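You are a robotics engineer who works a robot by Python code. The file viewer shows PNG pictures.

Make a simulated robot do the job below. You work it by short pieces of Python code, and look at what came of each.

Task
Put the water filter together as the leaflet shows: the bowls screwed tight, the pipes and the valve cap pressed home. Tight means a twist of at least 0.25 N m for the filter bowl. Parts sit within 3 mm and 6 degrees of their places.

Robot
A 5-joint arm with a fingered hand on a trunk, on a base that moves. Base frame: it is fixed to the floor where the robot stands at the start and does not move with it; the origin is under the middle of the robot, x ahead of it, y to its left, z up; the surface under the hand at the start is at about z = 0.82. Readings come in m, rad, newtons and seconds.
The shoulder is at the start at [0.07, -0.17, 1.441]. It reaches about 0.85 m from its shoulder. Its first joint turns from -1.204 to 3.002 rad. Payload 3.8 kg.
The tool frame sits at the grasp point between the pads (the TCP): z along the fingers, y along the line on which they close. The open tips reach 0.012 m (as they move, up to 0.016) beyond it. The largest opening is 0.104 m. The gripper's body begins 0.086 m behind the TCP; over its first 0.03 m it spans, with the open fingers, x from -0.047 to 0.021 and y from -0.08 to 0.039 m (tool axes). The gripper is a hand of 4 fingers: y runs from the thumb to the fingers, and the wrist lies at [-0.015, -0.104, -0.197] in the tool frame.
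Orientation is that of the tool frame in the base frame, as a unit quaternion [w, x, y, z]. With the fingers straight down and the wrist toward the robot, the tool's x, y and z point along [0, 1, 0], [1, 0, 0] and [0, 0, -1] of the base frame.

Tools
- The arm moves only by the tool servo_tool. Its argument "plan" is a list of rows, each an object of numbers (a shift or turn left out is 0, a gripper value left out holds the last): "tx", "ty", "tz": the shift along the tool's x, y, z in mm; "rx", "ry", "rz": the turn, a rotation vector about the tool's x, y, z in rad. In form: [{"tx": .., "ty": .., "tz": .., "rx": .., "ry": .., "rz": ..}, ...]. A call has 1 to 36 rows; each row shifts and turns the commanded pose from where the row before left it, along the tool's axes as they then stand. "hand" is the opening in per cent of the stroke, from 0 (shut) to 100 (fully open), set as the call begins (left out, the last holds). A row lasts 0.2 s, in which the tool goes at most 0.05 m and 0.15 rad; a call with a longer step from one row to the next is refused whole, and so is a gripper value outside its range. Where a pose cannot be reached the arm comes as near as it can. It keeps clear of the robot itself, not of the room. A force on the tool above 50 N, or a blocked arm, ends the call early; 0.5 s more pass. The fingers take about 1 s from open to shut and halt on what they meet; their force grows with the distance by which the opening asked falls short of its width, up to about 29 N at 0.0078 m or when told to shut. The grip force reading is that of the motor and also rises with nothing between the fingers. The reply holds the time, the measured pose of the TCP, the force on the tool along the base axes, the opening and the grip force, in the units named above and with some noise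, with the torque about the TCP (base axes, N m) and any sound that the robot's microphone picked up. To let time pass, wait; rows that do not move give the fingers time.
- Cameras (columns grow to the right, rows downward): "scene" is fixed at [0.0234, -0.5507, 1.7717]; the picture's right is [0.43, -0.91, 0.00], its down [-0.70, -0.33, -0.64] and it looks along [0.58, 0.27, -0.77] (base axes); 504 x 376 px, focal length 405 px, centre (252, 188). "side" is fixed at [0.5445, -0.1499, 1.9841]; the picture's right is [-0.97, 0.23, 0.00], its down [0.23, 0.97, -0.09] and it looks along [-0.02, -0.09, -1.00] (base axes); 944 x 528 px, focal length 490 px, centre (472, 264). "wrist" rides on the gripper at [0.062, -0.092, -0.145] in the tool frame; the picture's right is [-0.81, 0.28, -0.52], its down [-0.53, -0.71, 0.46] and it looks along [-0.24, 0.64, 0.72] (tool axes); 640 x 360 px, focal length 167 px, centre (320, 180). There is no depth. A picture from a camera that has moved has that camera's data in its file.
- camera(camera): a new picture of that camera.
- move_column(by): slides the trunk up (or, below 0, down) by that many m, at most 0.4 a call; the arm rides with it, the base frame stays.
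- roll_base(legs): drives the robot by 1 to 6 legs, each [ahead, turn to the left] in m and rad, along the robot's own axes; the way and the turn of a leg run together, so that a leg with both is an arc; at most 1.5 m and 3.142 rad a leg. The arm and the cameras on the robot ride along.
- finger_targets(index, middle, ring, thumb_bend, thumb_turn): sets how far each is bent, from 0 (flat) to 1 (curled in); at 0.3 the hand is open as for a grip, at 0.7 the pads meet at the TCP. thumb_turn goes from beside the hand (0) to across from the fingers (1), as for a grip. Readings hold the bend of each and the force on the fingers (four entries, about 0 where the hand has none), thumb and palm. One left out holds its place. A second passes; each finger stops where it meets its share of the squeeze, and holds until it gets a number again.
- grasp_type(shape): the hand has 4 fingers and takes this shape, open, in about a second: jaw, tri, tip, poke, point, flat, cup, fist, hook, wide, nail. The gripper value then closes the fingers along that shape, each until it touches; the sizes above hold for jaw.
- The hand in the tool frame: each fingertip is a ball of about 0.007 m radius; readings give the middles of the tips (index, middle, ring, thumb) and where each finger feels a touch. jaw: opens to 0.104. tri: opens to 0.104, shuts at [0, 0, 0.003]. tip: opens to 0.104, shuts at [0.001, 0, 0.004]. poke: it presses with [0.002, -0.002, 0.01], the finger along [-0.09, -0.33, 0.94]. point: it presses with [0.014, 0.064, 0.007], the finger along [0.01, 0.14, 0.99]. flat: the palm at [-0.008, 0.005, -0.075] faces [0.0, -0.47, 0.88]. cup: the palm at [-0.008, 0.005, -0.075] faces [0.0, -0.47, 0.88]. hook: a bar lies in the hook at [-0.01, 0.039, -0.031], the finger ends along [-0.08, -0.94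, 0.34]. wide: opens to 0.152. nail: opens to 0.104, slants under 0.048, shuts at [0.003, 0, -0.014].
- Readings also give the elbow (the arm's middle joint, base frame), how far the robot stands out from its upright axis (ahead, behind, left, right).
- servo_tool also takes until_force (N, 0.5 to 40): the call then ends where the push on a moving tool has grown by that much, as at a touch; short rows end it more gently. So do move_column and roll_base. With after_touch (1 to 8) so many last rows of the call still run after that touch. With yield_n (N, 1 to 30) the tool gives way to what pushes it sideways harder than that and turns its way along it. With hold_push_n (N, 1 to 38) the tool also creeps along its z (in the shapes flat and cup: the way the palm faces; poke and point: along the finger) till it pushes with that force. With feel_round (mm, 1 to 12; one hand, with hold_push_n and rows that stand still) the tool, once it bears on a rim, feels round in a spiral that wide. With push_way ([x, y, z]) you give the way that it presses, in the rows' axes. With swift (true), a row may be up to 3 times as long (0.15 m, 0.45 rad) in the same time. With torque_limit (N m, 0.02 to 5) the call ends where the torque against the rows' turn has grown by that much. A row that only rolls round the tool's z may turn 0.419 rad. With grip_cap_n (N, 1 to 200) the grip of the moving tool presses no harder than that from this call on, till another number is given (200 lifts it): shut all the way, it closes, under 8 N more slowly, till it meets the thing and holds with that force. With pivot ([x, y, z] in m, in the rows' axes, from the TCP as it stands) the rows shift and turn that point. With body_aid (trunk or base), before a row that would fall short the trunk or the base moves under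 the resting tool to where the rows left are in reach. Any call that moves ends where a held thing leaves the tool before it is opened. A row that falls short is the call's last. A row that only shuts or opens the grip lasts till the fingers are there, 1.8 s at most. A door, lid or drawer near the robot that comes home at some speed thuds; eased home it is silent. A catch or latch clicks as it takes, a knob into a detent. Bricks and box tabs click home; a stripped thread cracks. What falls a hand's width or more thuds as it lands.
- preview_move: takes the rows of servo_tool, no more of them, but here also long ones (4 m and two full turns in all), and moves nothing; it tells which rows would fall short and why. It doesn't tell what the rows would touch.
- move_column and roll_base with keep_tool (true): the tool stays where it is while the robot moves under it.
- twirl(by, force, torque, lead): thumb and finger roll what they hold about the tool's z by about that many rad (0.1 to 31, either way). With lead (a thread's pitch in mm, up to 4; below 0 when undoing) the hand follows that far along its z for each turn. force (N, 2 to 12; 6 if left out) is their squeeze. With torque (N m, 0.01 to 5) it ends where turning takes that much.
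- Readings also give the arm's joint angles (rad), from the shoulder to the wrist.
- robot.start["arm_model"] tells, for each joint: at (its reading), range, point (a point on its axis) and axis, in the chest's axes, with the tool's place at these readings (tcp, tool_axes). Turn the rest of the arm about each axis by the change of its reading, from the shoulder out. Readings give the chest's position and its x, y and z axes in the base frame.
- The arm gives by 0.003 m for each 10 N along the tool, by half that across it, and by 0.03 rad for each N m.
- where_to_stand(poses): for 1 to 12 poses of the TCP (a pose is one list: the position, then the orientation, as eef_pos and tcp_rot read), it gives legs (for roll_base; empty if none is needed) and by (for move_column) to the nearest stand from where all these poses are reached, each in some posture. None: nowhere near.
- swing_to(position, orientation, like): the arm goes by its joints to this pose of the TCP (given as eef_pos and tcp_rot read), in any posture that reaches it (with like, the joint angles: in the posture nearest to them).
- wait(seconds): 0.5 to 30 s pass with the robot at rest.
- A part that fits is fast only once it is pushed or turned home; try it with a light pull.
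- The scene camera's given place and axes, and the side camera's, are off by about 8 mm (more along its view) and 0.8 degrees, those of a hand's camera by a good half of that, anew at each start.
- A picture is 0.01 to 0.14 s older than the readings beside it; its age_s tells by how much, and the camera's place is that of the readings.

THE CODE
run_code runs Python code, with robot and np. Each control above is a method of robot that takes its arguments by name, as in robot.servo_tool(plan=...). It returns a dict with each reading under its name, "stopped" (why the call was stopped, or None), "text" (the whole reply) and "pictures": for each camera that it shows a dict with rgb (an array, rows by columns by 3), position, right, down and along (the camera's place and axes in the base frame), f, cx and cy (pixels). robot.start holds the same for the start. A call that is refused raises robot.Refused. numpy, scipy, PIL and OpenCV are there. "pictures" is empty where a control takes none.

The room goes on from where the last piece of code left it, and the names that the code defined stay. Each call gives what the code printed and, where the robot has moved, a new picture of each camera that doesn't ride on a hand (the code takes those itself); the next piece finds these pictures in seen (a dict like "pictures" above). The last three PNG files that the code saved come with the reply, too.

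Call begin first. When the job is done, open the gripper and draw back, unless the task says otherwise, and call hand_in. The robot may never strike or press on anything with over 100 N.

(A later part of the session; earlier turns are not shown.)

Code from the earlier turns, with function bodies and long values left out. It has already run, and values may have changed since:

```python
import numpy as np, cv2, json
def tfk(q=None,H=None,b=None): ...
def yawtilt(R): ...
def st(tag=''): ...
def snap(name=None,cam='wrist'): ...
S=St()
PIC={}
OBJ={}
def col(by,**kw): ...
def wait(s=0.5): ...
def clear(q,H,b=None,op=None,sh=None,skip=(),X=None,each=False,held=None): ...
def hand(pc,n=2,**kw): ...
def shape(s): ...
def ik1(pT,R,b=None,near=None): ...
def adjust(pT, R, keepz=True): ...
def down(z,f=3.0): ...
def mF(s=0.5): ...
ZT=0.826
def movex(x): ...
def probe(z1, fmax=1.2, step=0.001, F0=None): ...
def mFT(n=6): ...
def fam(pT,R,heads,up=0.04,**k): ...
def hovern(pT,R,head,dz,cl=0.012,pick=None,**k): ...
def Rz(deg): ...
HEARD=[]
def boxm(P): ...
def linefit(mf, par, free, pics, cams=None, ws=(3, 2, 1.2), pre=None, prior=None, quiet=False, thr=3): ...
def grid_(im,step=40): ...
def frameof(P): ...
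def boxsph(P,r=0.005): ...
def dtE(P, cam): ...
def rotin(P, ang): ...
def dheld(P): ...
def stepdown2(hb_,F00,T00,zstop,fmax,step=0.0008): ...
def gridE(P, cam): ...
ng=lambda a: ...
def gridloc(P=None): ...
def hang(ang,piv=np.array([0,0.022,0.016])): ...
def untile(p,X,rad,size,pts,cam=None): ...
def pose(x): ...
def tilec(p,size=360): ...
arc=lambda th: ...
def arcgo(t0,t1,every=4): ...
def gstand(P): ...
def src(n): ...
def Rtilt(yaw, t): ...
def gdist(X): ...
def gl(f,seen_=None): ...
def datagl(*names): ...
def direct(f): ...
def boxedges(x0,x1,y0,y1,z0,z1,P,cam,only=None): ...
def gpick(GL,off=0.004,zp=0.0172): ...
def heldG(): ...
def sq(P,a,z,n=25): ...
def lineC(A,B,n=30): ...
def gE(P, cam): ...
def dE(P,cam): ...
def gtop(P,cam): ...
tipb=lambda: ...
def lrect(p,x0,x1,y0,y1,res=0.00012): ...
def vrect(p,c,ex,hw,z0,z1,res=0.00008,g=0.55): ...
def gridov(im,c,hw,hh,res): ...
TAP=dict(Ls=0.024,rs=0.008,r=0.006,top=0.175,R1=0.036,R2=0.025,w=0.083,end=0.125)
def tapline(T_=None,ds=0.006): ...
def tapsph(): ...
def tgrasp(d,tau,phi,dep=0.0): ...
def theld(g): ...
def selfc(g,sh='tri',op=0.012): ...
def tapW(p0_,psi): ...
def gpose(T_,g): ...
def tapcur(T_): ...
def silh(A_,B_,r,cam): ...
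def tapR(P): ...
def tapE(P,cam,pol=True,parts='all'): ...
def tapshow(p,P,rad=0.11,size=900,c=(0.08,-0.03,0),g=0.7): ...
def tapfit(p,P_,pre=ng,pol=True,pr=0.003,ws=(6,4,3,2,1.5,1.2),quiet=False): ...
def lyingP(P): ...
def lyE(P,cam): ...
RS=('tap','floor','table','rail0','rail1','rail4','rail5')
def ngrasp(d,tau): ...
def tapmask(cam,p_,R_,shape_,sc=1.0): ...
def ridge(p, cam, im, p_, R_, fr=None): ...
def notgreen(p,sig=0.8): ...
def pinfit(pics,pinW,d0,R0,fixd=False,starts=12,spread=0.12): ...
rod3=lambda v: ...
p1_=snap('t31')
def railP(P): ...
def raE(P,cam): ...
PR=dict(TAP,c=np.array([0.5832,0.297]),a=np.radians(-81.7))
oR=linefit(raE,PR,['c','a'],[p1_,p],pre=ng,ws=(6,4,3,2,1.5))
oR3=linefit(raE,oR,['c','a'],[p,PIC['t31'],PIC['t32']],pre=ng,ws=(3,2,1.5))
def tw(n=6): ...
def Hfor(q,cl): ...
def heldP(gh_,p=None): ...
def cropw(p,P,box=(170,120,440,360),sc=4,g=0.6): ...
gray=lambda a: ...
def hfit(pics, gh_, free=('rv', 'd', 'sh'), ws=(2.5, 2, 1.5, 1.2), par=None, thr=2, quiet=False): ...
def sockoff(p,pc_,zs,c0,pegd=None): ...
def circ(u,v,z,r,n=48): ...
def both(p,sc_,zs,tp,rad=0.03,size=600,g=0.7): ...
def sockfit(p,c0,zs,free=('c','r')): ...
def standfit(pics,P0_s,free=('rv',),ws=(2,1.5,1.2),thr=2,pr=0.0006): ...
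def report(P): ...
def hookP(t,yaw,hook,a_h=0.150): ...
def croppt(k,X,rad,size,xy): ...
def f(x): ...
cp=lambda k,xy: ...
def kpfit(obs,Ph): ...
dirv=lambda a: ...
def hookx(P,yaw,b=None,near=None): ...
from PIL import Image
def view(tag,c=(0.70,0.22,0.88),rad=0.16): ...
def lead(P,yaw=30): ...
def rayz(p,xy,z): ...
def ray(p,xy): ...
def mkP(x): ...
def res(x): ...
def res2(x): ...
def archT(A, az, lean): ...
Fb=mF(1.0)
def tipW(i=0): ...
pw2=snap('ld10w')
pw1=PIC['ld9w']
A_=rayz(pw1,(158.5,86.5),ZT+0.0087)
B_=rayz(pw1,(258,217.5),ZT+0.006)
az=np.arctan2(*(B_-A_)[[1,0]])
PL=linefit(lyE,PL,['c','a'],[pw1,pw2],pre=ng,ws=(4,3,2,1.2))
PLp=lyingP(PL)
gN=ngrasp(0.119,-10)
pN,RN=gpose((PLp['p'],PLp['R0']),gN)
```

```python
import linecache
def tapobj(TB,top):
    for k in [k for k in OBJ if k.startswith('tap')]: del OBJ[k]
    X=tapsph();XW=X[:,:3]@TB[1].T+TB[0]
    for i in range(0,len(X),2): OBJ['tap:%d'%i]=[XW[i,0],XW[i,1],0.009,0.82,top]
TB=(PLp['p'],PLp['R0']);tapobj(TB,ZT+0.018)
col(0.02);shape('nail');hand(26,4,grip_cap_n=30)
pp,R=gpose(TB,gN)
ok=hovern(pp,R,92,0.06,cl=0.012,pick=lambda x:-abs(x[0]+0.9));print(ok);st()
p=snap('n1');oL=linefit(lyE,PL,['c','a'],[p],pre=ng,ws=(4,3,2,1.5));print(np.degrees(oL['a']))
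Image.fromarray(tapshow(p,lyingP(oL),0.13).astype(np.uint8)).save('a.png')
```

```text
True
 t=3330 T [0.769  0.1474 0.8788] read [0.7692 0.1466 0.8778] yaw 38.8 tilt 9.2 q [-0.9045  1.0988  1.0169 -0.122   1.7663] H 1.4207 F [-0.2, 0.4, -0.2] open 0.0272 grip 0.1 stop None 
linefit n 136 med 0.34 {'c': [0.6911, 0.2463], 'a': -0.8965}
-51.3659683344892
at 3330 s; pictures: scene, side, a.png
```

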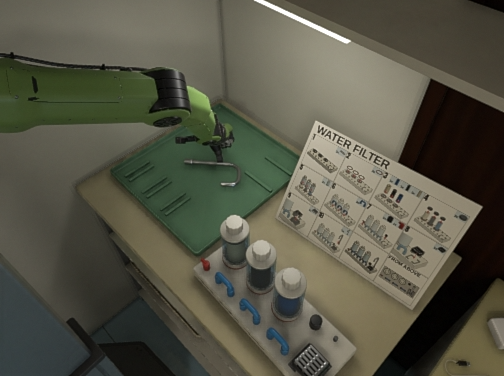

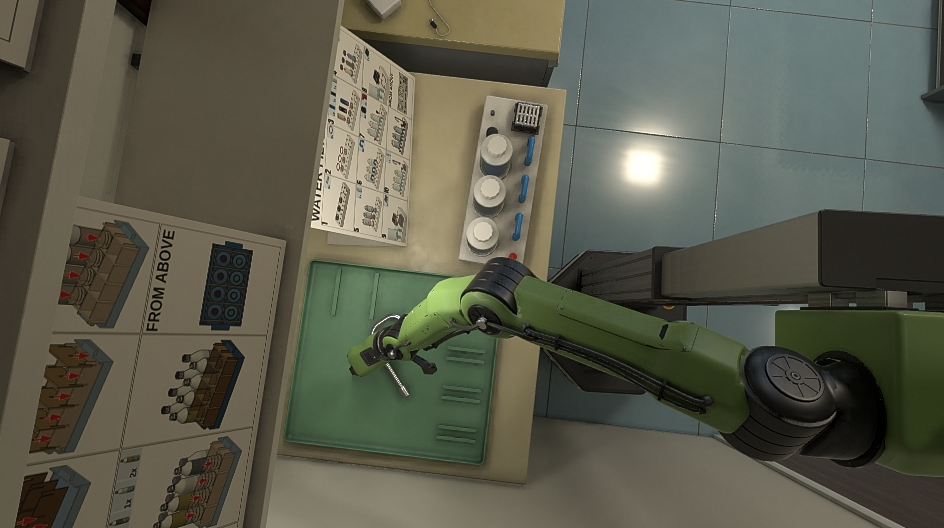

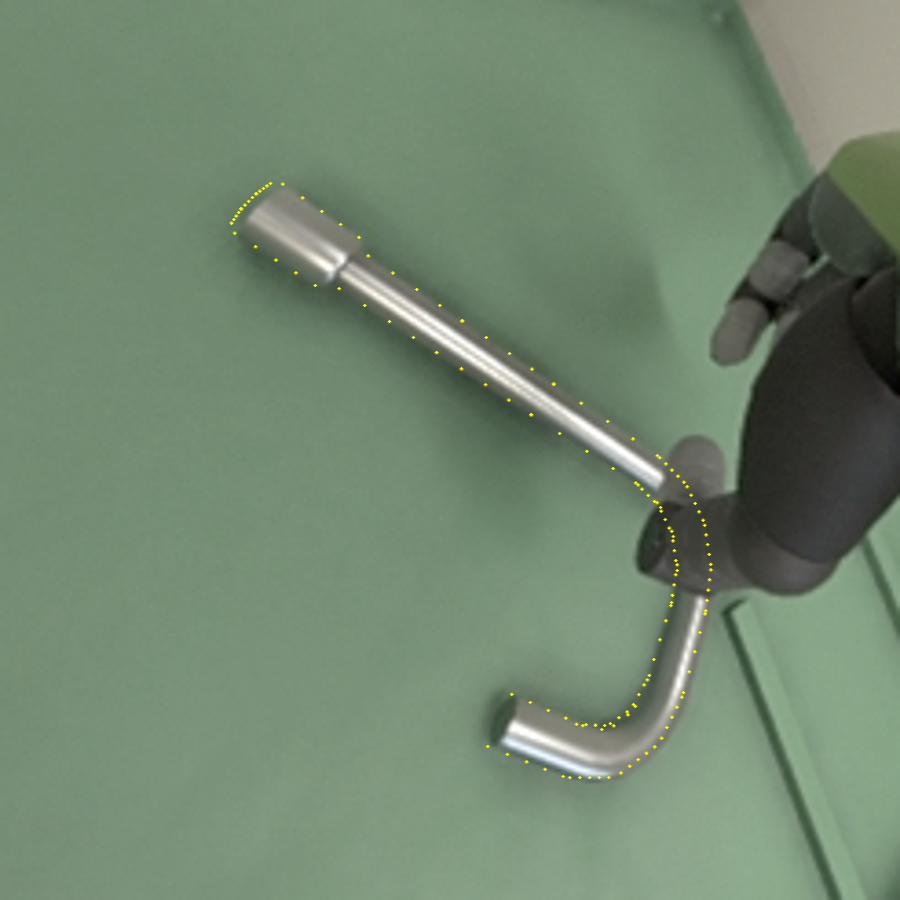

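```python
PL=dict(TAP,c=oL['c']+0.001*np.array([np.cos(oL['a']),np.sin(oL['a'])]),a=oL['a']);PLp=lyingP(PL);TB=(PLp['p'],PLp['R0']);pp,R=gpose(TB,gN)
adjust(pp+[0,0,0.06],R);down(0.830,2.0);Fb=mF(1.0);Fb0,Tb0=mFT(4)
p=snap('n2');oL2=linefit(lyE,PL,['c','a'],[p],pre=ng,ws=(4,3,2,1.5));print(np.degrees(oL2['a']));st()
P2=lyingP(oL2);print('tips in tap frame',[(P2['R0'].T@(tipW(i)-P2['p'])).round(4) for i in (0,3)])
Image.fromarray(tapshow(p,P2,0.13).astype(np.uint8)).save('a.png')
```

```text
linefit n 153 med 0.32 {'c': [0.6933, 0.2443], 'a': -0.8987}
-51.49102659228675
 t=3338 T [0.768  0.1497 0.83  ] read [0.7677 0.1485 0.8302] yaw 38.6 tilt 9.2 q [-0.9117  1.1055  1.0308 -0.1344  1.7784] H 1.3709 F [-0.1, -0.5, -0.4] open 0.0272 grip 0.1 stop None ['mean force: [-0.51, 0.19, 0.48]']
tips in tap frame [array([0.1157, 0.0199, 0.0111]), array([ 0.1162, -0.0228,  0.0114])]
at 3338 s; pictures: scene, side, a.png
```

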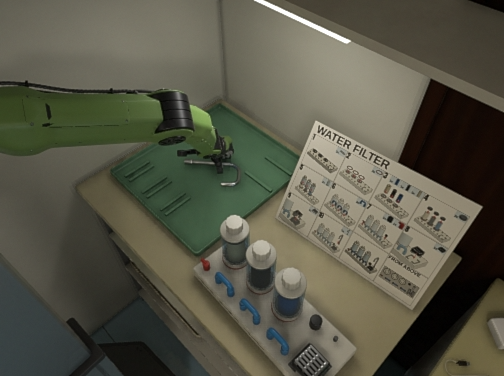

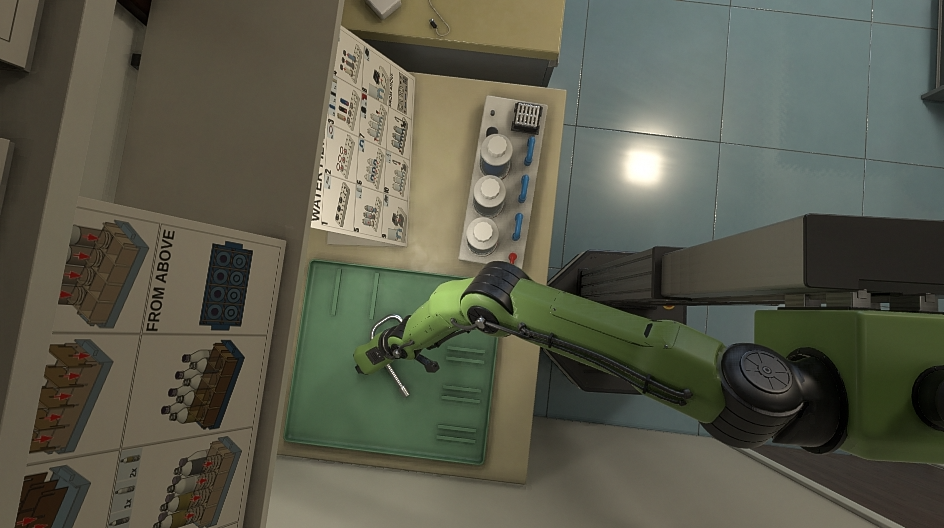

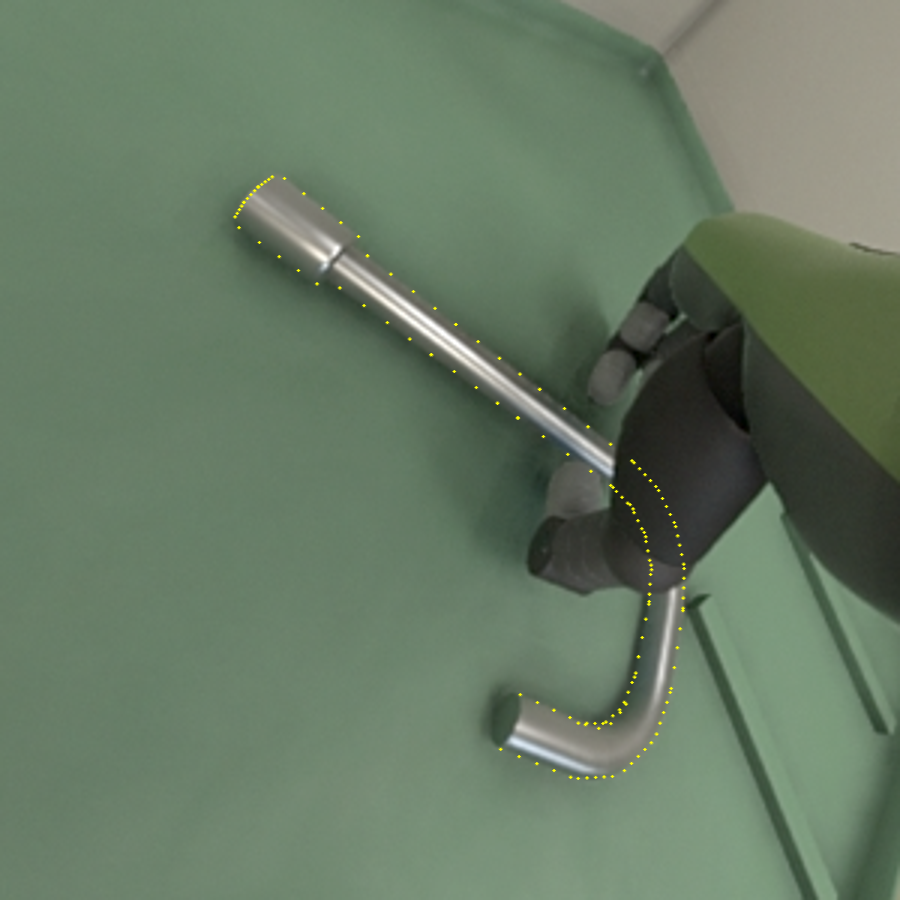

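```python
PL=dict(TAP,c=oL2['c'],a=oL2['a']);PLp=lyingP(PL);TB=(PLp['p'],PLp['R0']);pp,R=gpose(TB,gN)
adjust(np.r_[pp[:2],0.830],R);Fb=mF(1.0);col(-0.006)
print(probe(0.8165,1.5,0.0008,Fb));st();zf=tfk()[0][2]
col(0.0008);hand(0,10,grip_cap_n=5);st();print(mF()-Fb,S.r['fingertips'],S.r['finger forces'])
hand(0,8,grip_cap_n=14);st();print(mF()-Fb,S.r['fingertips'],S.r['finger forces'])
```

```text
contact at 0.8194 [-0.   0.1  3.3]
(False, array([-0.0047,  0.1249,  3.305 ]))
 t=3347 T [0.7691 0.1491 0.8194] read [0.7695 0.1495 0.8196] yaw 38.7 tilt 9.2 q [-0.9109  1.1048  1.025  -0.1285  1.7776] H 1.3601 F [0.5, -0.1, 2.5] open 0.0273 grip 0.1 stop None ['mean force: [-0.07, 0.08, 3.46]', 'touch: [[0.0059, 0.0157, -0.0067], -, -, -]']
 t=3351 T [0.7692 0.1491 0.8202] read [0.7692 0.1494 0.8195] yaw 38.7 tilt 9.2 q [-0.9102  1.1045  1.0244 -0.128   1.777 ] H 1.3609 F [0.7, 0.7, 1.5] open 0.0076 grip 5.1 stop None ['mean force: [0.54, 0.14, 2.64]', 'touch: [[0.0044, 0.0075, -0.0109], -, -, [0.0027, -0.0072, -0.0133]]', "joints allow a turn about the tool's z of: [0.0, -0.175]"]
[-0.095  -0.1897  2.43  ] [[0.0042, 0.01, -0.0146], [-0.0091, -0.0031, -0.0559], [-0.025, -0.0053, -0.0642], [0.0028, -0.0132, -0.0148]] [6.8, 0.1, 0.0, 0.0, 4.5, 0.0]
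 t=3353 T [0.7691 0.1491 0.8202] read [0.7686 0.1481 0.8199] yaw 38.7 tilt 9.2 q [-0.9102  1.1045  1.0244 -0.128   1.777 ] H 1.3609 F [-0.4, -0.7, 1.8] open 0.0064 grip 14.3 stop None ['mean force: [-0.01, -0.08, 2.3]', 'touch: [[0.0044, 0.0061, -0.0123], -, -, [0.0029, -0.0068, -0.0152]]', "joints allow a turn about the tool's z of: [0.0, -0.175]"]
[ 0.2745 -0.952   2.36  ] [[0.0034, 0.0096, -0.0148], [-0.0091, -0.0012, -0.0579], [-0.024, -0.0044, -0.0655], [0.0029, -0.012, -0.0151]] [15.0, 0.0, 0.0, 0.0, 12.5, 0.1]
at 3354 s; pictures: scene, side
```

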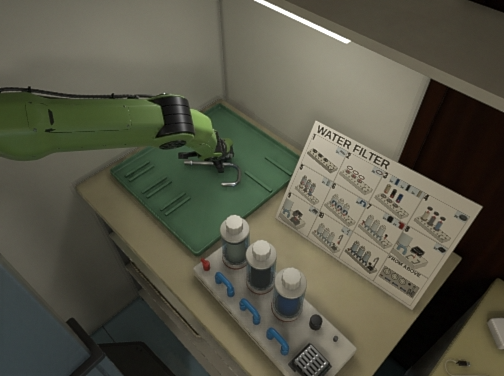

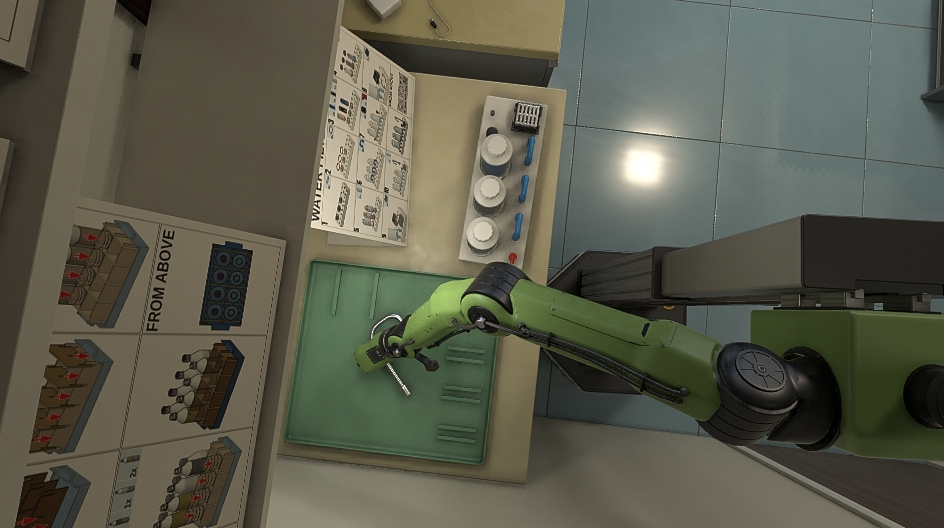

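```python
col(0.0005);hand(0,8,grip_cap_n=29);st();print(S.r['finger forces'],S.r['fingertips'])
z0_=tfk()[0][2];p0_=snap('n3');col(0.012);st();F1,T1=mFT(4);print('F',(F1-Fb0).round(2),'T',(T1-Tb0).round(3));print(S.r['finger forces'],S.r['fingertips'])
p=snap('n4');oL=linefit(lyE,PL,['c','a'],[p0_],pre=ng,ws=(6,4,3,2,1.5));P0_l=lyingP(oL)
P_=dict(P0_l,p=P0_l['p']+[0,0,tfk()[0][2]-z0_])
Image.fromarray(np.hstack([tapshow(p0_,P0_l,0.12),tapshow(p,P_,0.12)])).save('a.png')
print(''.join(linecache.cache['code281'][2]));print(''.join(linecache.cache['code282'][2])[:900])
```

```text
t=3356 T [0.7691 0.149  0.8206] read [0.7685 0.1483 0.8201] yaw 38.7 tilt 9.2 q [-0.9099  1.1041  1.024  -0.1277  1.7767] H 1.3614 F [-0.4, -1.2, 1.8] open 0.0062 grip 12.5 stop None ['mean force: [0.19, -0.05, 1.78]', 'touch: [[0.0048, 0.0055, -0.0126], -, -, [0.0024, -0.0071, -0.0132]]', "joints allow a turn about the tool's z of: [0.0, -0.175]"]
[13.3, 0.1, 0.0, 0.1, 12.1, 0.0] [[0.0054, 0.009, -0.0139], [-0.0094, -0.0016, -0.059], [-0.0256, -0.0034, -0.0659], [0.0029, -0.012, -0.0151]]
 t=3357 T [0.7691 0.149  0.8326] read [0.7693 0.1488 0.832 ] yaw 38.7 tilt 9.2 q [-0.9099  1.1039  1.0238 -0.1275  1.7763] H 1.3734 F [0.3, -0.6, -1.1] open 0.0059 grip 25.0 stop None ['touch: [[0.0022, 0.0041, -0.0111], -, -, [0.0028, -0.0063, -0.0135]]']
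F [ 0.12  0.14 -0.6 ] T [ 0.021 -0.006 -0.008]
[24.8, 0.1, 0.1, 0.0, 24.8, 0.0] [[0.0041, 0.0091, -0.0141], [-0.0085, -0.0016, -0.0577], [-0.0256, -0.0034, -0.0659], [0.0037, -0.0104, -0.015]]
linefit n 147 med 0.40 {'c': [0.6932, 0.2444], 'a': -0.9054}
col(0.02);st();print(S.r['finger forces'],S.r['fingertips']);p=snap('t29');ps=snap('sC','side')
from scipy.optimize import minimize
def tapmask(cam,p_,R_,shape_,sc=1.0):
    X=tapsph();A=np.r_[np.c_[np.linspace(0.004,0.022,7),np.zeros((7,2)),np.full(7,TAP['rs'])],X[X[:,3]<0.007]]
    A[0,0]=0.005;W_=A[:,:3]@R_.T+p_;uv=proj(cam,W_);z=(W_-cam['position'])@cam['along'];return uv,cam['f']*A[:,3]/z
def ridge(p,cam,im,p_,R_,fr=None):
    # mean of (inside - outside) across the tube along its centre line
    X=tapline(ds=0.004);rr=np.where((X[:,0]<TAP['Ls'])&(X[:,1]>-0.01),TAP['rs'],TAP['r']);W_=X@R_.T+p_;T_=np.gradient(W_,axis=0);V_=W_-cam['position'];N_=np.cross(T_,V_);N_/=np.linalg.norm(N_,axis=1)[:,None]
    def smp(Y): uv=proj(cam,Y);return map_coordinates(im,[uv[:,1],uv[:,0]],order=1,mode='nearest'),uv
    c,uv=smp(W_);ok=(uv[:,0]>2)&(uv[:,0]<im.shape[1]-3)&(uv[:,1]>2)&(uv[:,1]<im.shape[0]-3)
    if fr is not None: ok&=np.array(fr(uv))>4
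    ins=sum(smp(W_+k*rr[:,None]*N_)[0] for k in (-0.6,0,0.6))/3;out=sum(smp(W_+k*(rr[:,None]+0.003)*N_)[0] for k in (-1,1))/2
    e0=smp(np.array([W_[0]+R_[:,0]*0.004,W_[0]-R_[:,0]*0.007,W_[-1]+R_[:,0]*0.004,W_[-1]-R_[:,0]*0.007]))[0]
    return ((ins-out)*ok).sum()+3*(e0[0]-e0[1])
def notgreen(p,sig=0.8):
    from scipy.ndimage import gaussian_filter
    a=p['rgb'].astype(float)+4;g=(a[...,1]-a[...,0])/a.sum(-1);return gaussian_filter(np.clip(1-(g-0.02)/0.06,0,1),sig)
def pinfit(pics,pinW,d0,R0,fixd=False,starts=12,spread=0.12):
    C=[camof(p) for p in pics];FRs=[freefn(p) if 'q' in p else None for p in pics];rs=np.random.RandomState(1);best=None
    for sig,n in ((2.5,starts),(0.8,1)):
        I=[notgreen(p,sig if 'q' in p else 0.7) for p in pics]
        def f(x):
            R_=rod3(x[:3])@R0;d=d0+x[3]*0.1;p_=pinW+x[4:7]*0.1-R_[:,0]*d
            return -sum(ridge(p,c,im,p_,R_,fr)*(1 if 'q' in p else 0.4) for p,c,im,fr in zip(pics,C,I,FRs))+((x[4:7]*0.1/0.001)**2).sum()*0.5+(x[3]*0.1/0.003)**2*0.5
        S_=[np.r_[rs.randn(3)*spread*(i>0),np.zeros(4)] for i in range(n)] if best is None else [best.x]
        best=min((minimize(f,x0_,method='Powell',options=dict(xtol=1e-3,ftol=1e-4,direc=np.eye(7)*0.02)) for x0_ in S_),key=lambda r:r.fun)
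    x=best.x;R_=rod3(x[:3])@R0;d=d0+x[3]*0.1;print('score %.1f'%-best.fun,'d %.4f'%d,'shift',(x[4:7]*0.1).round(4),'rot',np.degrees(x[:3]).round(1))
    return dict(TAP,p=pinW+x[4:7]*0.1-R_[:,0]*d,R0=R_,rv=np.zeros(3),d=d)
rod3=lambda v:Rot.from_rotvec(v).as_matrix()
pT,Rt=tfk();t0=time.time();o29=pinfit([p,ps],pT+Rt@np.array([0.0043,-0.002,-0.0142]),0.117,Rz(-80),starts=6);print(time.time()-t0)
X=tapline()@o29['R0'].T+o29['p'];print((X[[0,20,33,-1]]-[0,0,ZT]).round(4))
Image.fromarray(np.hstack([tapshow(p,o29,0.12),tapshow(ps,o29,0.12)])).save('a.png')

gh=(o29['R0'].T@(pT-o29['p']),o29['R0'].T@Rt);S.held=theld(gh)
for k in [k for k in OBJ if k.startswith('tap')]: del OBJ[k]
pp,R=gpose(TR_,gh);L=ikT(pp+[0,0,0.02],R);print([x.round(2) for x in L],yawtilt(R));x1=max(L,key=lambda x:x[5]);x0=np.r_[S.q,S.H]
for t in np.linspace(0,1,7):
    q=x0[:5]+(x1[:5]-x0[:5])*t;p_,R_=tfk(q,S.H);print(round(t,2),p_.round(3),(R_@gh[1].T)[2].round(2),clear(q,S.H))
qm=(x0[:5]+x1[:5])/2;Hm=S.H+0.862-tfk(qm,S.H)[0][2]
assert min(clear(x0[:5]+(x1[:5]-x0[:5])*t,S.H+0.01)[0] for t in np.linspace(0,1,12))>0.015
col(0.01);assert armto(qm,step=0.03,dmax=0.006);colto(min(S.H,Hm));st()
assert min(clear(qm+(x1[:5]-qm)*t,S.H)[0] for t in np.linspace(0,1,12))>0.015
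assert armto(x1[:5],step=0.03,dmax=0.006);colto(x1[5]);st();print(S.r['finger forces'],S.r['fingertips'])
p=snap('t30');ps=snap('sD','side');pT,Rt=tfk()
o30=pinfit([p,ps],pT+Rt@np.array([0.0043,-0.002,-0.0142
at 3359 s; pictures: scene, side, a.png
```

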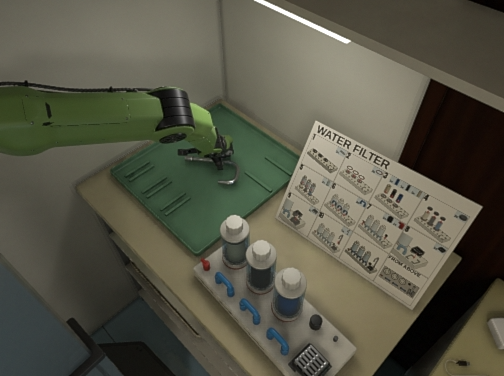

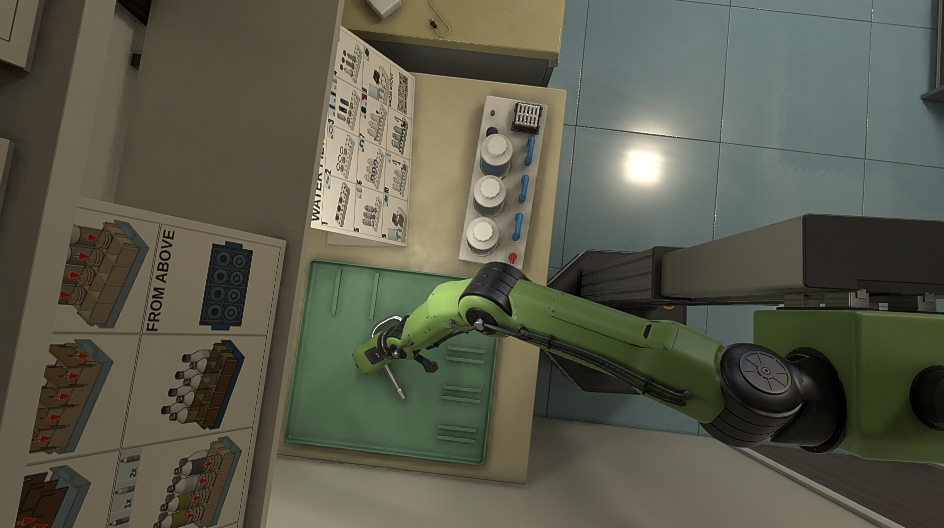

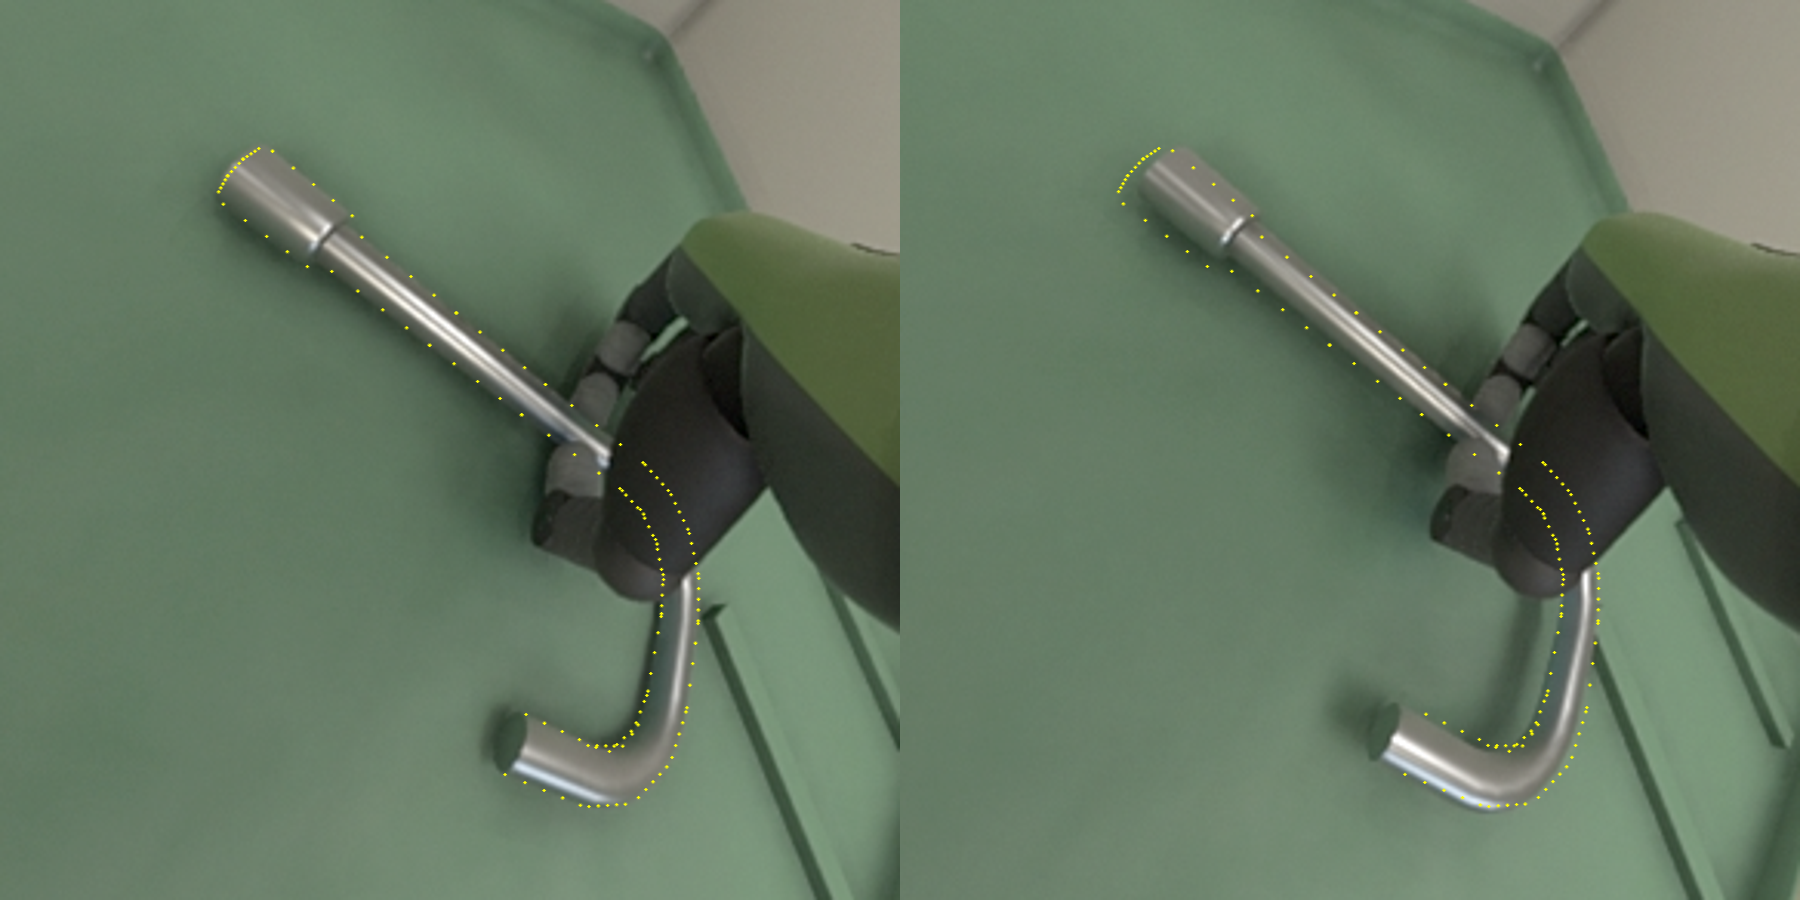

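```python
col(0.02);st();print(S.r['finger forces'],S.r['fingertips']);p=snap('n5');ps=snap('n5s','side');pc_=snap('n5c','scene')
pT,Rt=tfk();PINN=np.array([0.004,-0.001,-0.0145]);o5=pinfit([p,ps,pc_],pT+Rt@PINN,0.117,Rz(-54),starts=4,spread=0.06)
X=tapline()@o5['R0'].T+o5['p'];print((X[[0,20,33,-1]]-[0,0,ZT]).round(4))
Image.fromarray(np.hstack([tapshow(k,o5,0.12,640) for k in (p,ps,pc_)])).save('a.png')
gh=(o5['R0'].T@(pT-o5['p']),o5['R0'].T@Rt);S.held=theld(gh)
for k in [k for k in OBJ if k.startswith('tap')]: del OBJ[k]
print(oR3['c'],np.degrees(oR3['a']))
for c,psi in (((0.5832,0.297),-81.7),((0.59,0.298),-85)):
    pp,R=gpose(tapW(np.r_[c,0.8397],psi),gh);print(pp,yawtilt(R));fam(pp,R,range(60,97,4),0.03,skip=RS)
```

```text
t=3360 T [0.769  0.1491 0.8525] read [0.7684 0.1497 0.8509] yaw 38.7 tilt 9.2 q [-0.9096  1.1037  1.0239 -0.1276  1.7761] H 1.3934 F [0.1, -0.6, -0.5] open 0.006 grip 28.7 stop None ['touch: [[0.0026, 0.0047, -0.0125], -, -, [0.0044, -0.0071, -0.014]]']
[24.9, 0.1, 0.0, 0.0, 24.8, 0.0] [[0.0041, 0.0091, -0.0141], [-0.0085, -0.0016, -0.0577], [-0.0256, -0.0034, -0.0659], [0.0037, -0.0104, -0.015]]
score 69.1 d 0.1158 shift [ 0.0002  0.0001 -0.0004] rot [-1.1 -1.2 -1.8]
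[[0.6995 0.2492 0.0366]
 [0.7669 0.15   0.0399]
 [0.7698 0.0854 0.0412]
 [0.702  0.0998 0.0395]]
[0.5756 0.2969] -78.3394631672562
[0.6019 0.1769 0.8262] (np.float64(12.742809363035), np.float64(7.5834987296876895))
   head 60 [-0.15  0.6   1.94 -1.49  0.97  1.28] jm 0.52 0.0004 rail2
   head 64 [-0.24  0.65  1.86 -1.37  1.09  1.32] jm 0.64 0.0004 rail2
   head 68 [-0.32  0.69  1.79 -1.27  1.21  1.35] jm 0.72 0.0004 rail2
   head 72 [-0.4   0.72  1.73 -1.2   1.32  1.37] jm 0.76 0.0004 rail2
   head 76 [-0.47  0.74  1.67 -1.13  1.43  1.39] jm 0.69 0.0004 rail2
   head 80 [-0.53  0.77  1.62 -1.07  1.54  1.41] jm 0.62 0.0004 rail2
   head 84 [-0.6   0.78  1.57 -1.02  1.64  1.42] jm 0.55 0.0004 rail2
   head 88 [-0.67  0.8   1.53 -0.97  1.74  1.43] jm 0.48 0.0004 rail2
   head 92 [-0.73  0.8   1.49 -0.93  1.84  1.43] jm 0.42 0.0004 rail2
   head 96 [-0.8   0.81  1.47 -0.89  1.94  1.44] jm 0.35 0.0003 rail2
[0.6017 0.177  0.8262] (np.float64(9.442809363035003), np.float64(7.583498729687738))
   head 60 [-0.12  0.61  1.98 -1.57  1.    1.27] jm 0.44 -0.0003 rail2
   head 64 [-0.22  0.65  1.89 -1.44  1.13  1.31] jm 0.57 -0.0003 rail2
   head 68 [-0.31  0.69  1.81 -1.34  1.25  1.34] jm 0.67 -0.0003 rail2
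   head 72 [-0.38  0.71  1.73 -1.25  1.36  1.37] jm 0.76 -0.0003 rail2
   head 76 [-0.45  0.73  1.66 -1.17  1.46  1.39] jm 0.71 -0.0003 rail2
   head 80 [-0.51  0.75  1.6  -1.11  1.56  1.41] jm 0.64 -0.0003 rail2
   head 84 [-0.57  0.76  1.54 -1.05  1.65  1.42] jm 0.59 -0.0003 rail2
   head 88 [-0.62  0.76  1.49 -0.99  1.74  1.44] jm 0.53 -0.0003 rail2
   head 92 [-0.67  0.76  1.43 -0.94  1.83  1.45] jm 0.48 -0.0003 rail2
   head 96 [-0.73  0.76  1.39 -0.89  1.92  1.45] jm 0.43 -0.0004 rail2
at 3360 s; pictures: scene, side, a.png
```

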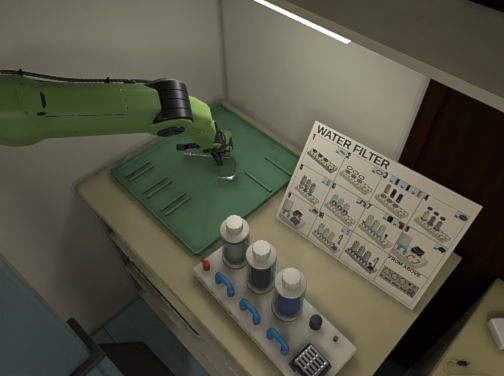

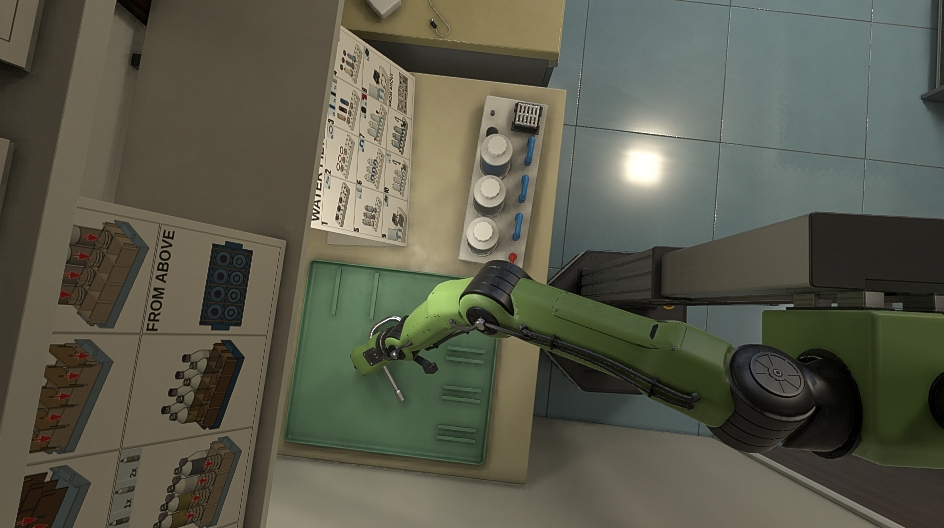

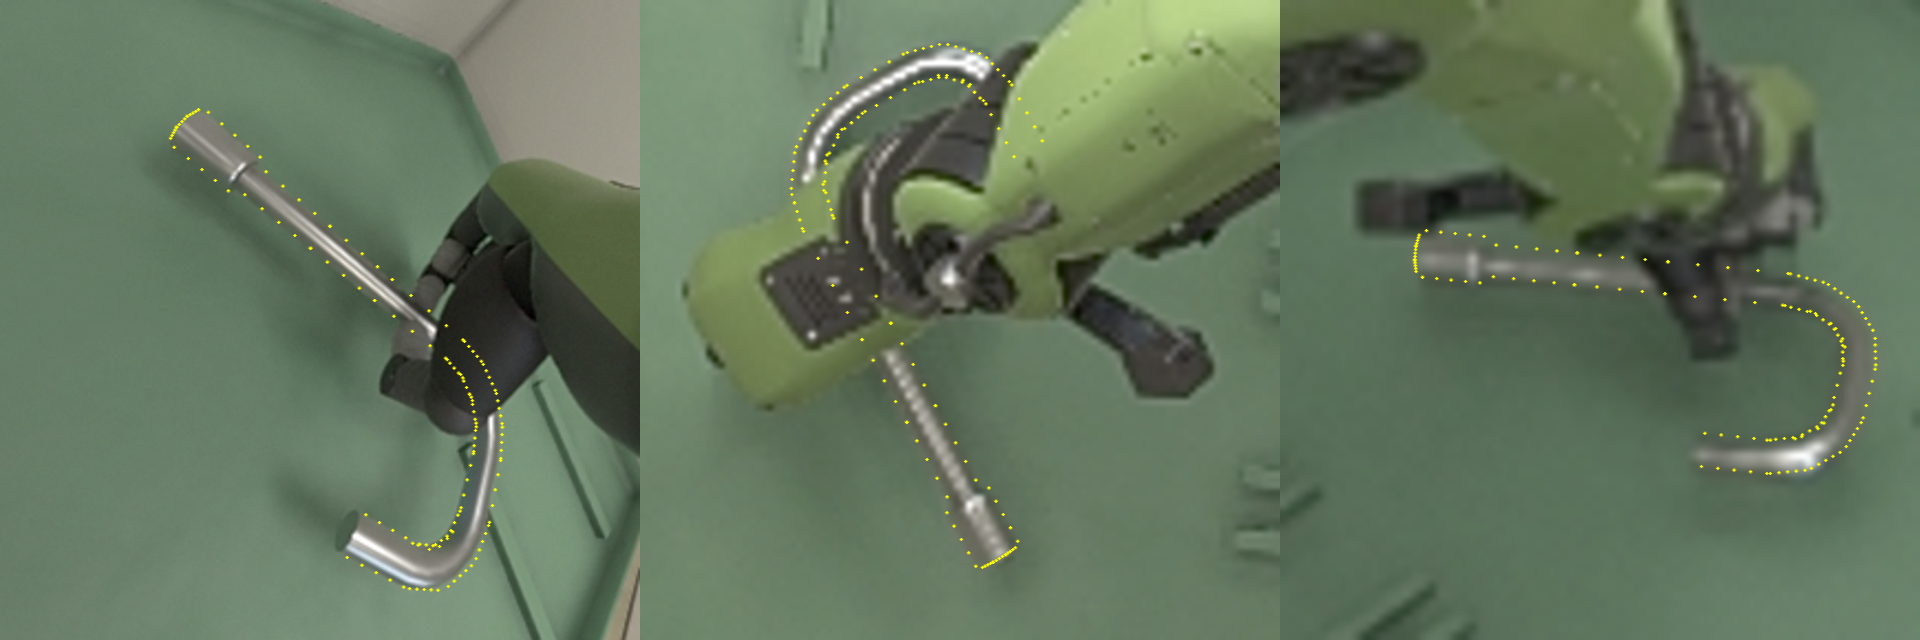

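```python
TRn=tapW([0.585,0.297,0.8397],-82)
pp,R=gpose(TRn,gh);x1=ik1(pp+[0,0,0.022],R,near=np.array([-0.73,0.8,1.49,-0.93,1.84,1.45]));x0=np.r_[S.q,S.H];print(x1.round(3))
def planlin(x0,x1,n,gh_):
    out=[]
    for t in np.linspace(0,1,n):
        x=x0+(x1-x0)*t;p_,R_=tfk(x[:5],x[5]);c=clear(x[:5],x[5]);out.append(c[0]);print(round(t,2),p_.round(3),(R_@gh_[1].T)[2].round(2),c)
    return min(out)
m=planlin(x0,x1,7,gh)
assert m>0.015
for t in (0.25,0.5,0.75,1.0):
    assert movex(x0+(x1-x0)*t);print(S.r['finger forces'],S.r['opening'])
wait(1);st()
p=snap('n6');ps=snap('n6s','side');pc_=snap('n6c','scene');pT,Rt=tfk()
o6=pinfit([p,ps,pc_],pT+Rt@PINN,0.1158,Rt@gh[1].T,starts=3,spread=0.06)
X=tapline()@o6['R0'].T+o6['p'];print((X[[0,20,33,-1]]-[0,0,ZT]).round(4))
Image.fromarray(np.hstack([tapshow(k,o6,0.14,640) for k in (p,ps,pc_)])).save('a.png')
```

```text
[-0.723  0.797  1.481 -0.923  1.838  1.457]
0.0 [0.769 0.149 0.852] [0.03 0.01 1.  ] (0.0283, 'floor')
0.17 [0.746 0.151 0.845] [0.02 0.02 1.  ] (0.0213, 'floor')
0.33 [0.72  0.153 0.839] [0.01 0.02 1.  ] (0.0169, 'floor')
0.5 [0.693 0.158 0.837] [0.01 0.02 1.  ] (0.0113, 'rail0')
0.67 [0.664 0.163 0.838] [0.   0.02 1.  ] (0.0102, 'rail0')
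0.83 [0.634 0.17  0.841] [0.   0.01 1.  ] (0.0144, 'rail1')
1.0 [0.603 0.177 0.848] [ 0. -0.  1.] (0.0202, 'rail2')
Traceback (most recent call last):
  File "code340", line 10, in <module>
    assert m>0.015
           ^^^^^^^
AssertionError
at 3360 s; pictures: none, as the robot has not moved
```

```python
for t,dz in ((0.2,0.008),(0.4,0.013),(0.6,0.014),(0.8,0.009),(1.0,0)):
    x=x0+(x1-x0)*t;x[5]+=dz;assert clear(x[:5],x[5])[0]>0.018
    assert movex(x);print(S.r['finger forces'],S.r['opening'])
wait(1);st()
p=snap('n6');ps=snap('n6s','side');pc_=snap('n6c','scene');pT,Rt=tfk()
o6=pinfit([p,ps,pc_],pT+Rt@PINN,0.1158,Rt@gh[1].T,starts=3,spread=0.06)
X=tapline()@o6['R0'].T+o6['p'];print((X[[0,20,33,-1]]-[0,0,ZT]).round(4))
Image.fromarray(np.hstack([tapshow(k,o6,0.14,640) for k in (p,ps,pc_)])).save('a.png')
```

```text
[25.5, 0.1, 0.1, 0.1, 25.5, 0.0] 0.006
[25.9, 0.0, 0.1, 0.0, 25.8, 0.1] 0.006
[26.0, 0.1, 0.0, 0.1, 25.6, 0.0] 0.006
[26.0, 0.0, 0.1, 0.1, 25.5, 0.0] 0.006
[26.1, 0.1, 0.0, 0.1, 25.7, 0.0] 0.006
 t=3374 T [0.6031 0.1765 0.8484] read [0.6027 0.1759 0.8482] yaw 12.4 tilt 7.7 q [-0.7231  0.7975  1.4823 -0.9245  1.8369] H 1.4573 F [-0.8, 0.3, -1.0] open 0.006 grip 29.3 stop None ['mean force: [0.07, -0.16, -0.4]', 'touch: [[0.0019, 0.0044, -0.0114], -, -, [0.0029, -0.007, -0.0145]]']
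score 66.1 d 0.1155 shift [ 0.0001 -0.     -0.0002] rot [-0.4 -1.3  3.2]
[[0.5785 0.2953 0.0347]
 [0.6019 0.1776 0.0361]
 [0.5792 0.117  0.036 ]
 [0.5224 0.1567 0.0344]]
at 3374 s; pictures: scene, side, a.png
```

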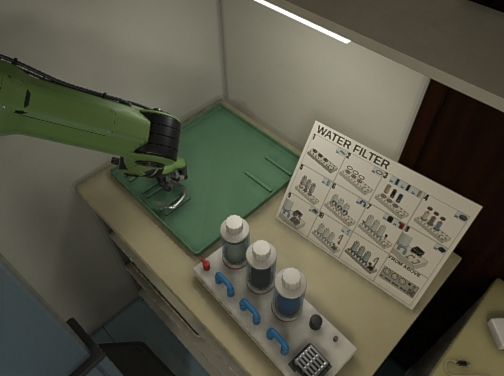

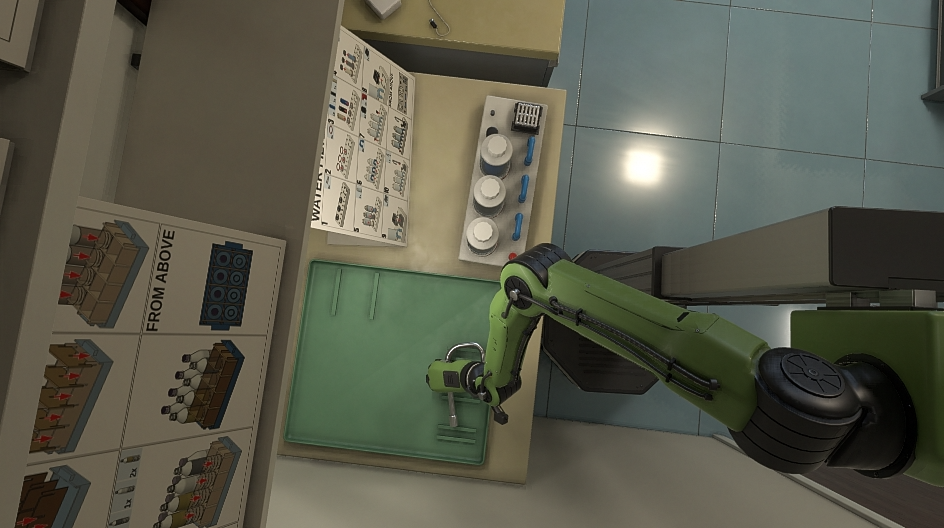

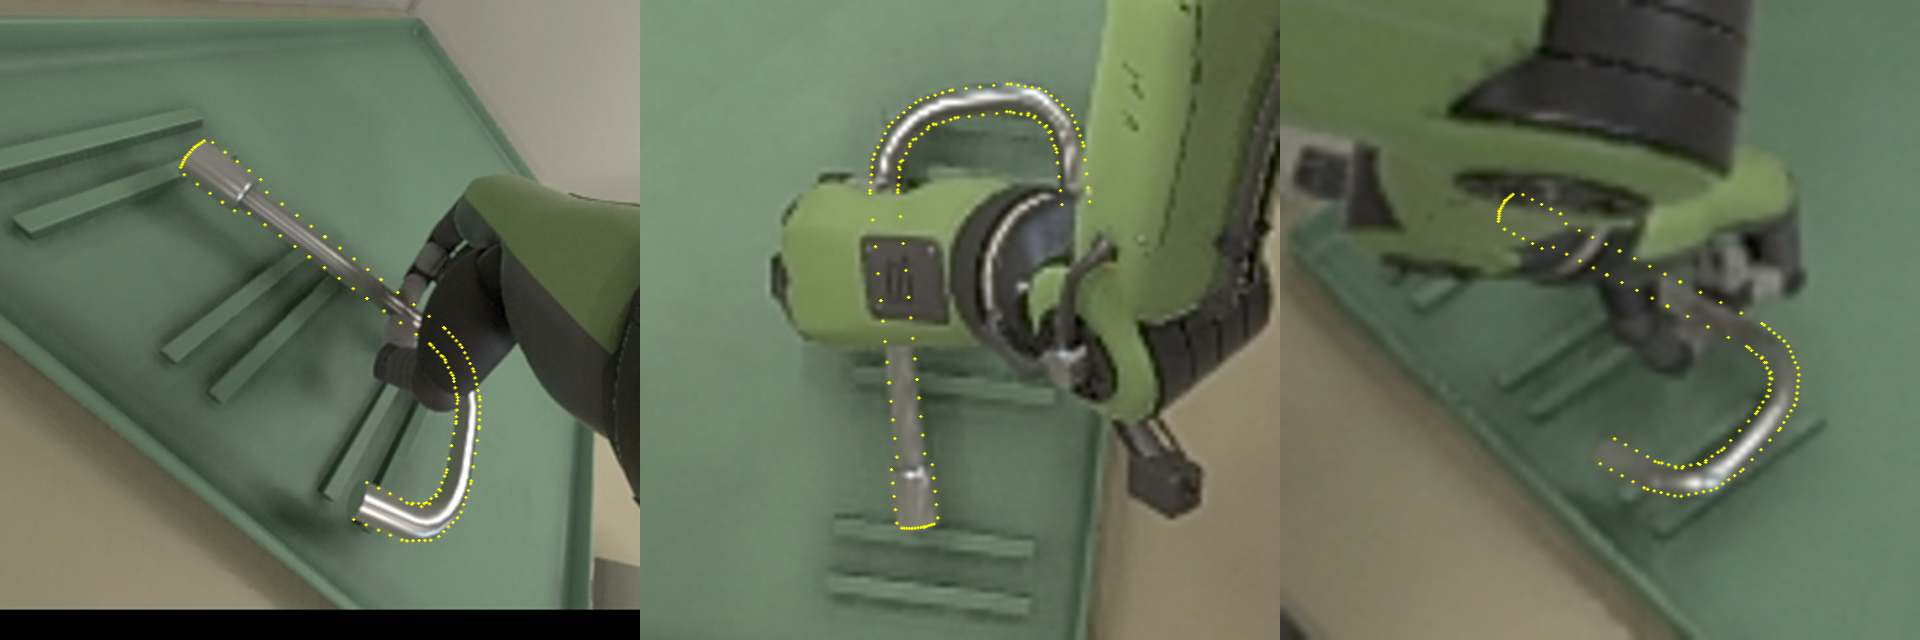

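```python
Fb=mF(1.0);z0_=tfk()[0][2];down(z0_-0.016,2.0)
print(probe(z0_-0.0235,2.0,0.001,Fb));st()
hand(0,3,grip_cap_n=6);print(mF()-Fb);print(probe(z0_-0.0228,1.8,0.001,Fb));hand(24,6);st();print(mF()-Fb)
S.held=None;col(0.025);p1_=snap('n7');col(0.025);p=snap('n8');ps=snap('n8s','side')
PR=dict(TAP,c=np.array([0.5785,0.2953]),a=np.radians(-78.8))
oR=linefit(raE,PR,['c','a'],[p1_,p],pre=ng,ws=(6,4,3,2,1.5));print(np.degrees(oR['a']))
Image.fromarray(np.hstack([tapshow(p,railP(oR),0.14),tapshow(ps,railP(oR),0.14)])).save('a.png')
```

```text
contact at 0.8255 [-0.7 -1.1  4.4]
(False, array([-0.6679, -1.1127,  4.45  ]))
 t=3384 T [0.6031 0.1759 0.8255] read [0.6029 0.1753 0.8264] yaw 12.5 tilt 7.7 q [-0.7245  0.798   1.483  -0.9243  1.8372] H 1.4343 F [-1.1, 0.3, 5.2] open 0.0075 grip 29.2 stop None ['mean force: [-0.61, -0.85, 3.96]', 'touch: [[0.0016, 0.0037, -0.0133], -, -, [0.0026, -0.0077, -0.0157]]']
[ 1.2364 -0.1367  6.23  ]
Traceback (most recent call last):
  File "code342", line 4, in <module>
    hand(0,3,grip_cap_n=6);print(mF()-Fb);print(probe(z0_-0.0228,1.8,0.001,Fb));hand(24,6);st();print(mF()-Fb)
                                                ~~~~~^^^^^^^^^^^^^^^^^^^^^^^^^
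  File "code67", line 36, in probe
    return True,F_
                ^^
UnboundLocalError: cannot access local variable 'F_' where it is not associated with a value
at 3386 s; pictures: scene, side
```

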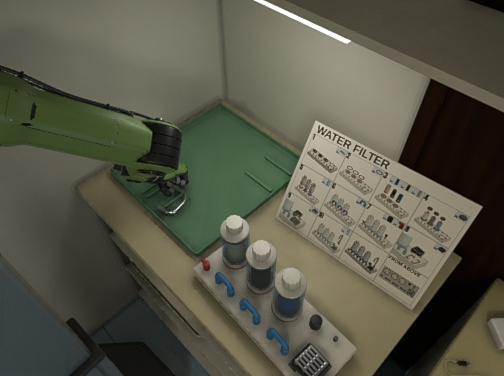

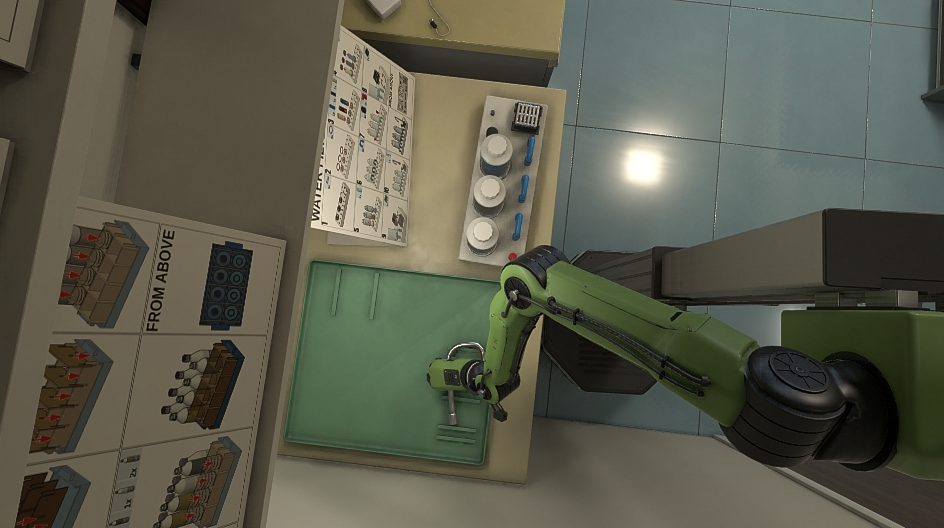

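```python
col(0.0007);print(mF()-Fb);hand(24,6);st();print(mF()-Fb)
S.held=None;col(0.025);p1_=snap('n7');col(0.022);p=snap('n8');ps=snap('n8s','side')
PR=dict(TAP,c=np.array([0.5785,0.2953]),a=np.radians(-78.8))
oR=linefit(raE,PR,['c','a'],[p1_,p],pre=ng,ws=(6,4,3,2,1.5));print(np.degrees(oR['a']))
Image.fromarray(np.hstack([tapshow(p,railP(oR),0.14),tapshow(ps,railP(oR),0.14)])).save('a.png')
```

```text
[0.772  0.6257 3.93  ]
 t=3389 T [0.603  0.1758 0.8262] read [0.6031 0.1752 0.8261] yaw 12.5 tilt 7.7 q [-0.7246  0.798   1.483  -0.9243  1.8371] H 1.4350 F [0.5, -0.3, -0.8] open 0.0244 grip 0.1 stop None ['mean force: [0.24, 0.32, 0.69]', "joints allow a turn about the tool's z of: [0.0, 0.0]"]
[0.2087 0.0378 0.78  ]
linefit n 285 med 0.48 {'c': [0.5808, 0.2946], 'a': -1.3957}
-79.96580230285943
at 3391 s; pictures: scene, side, a.png
```

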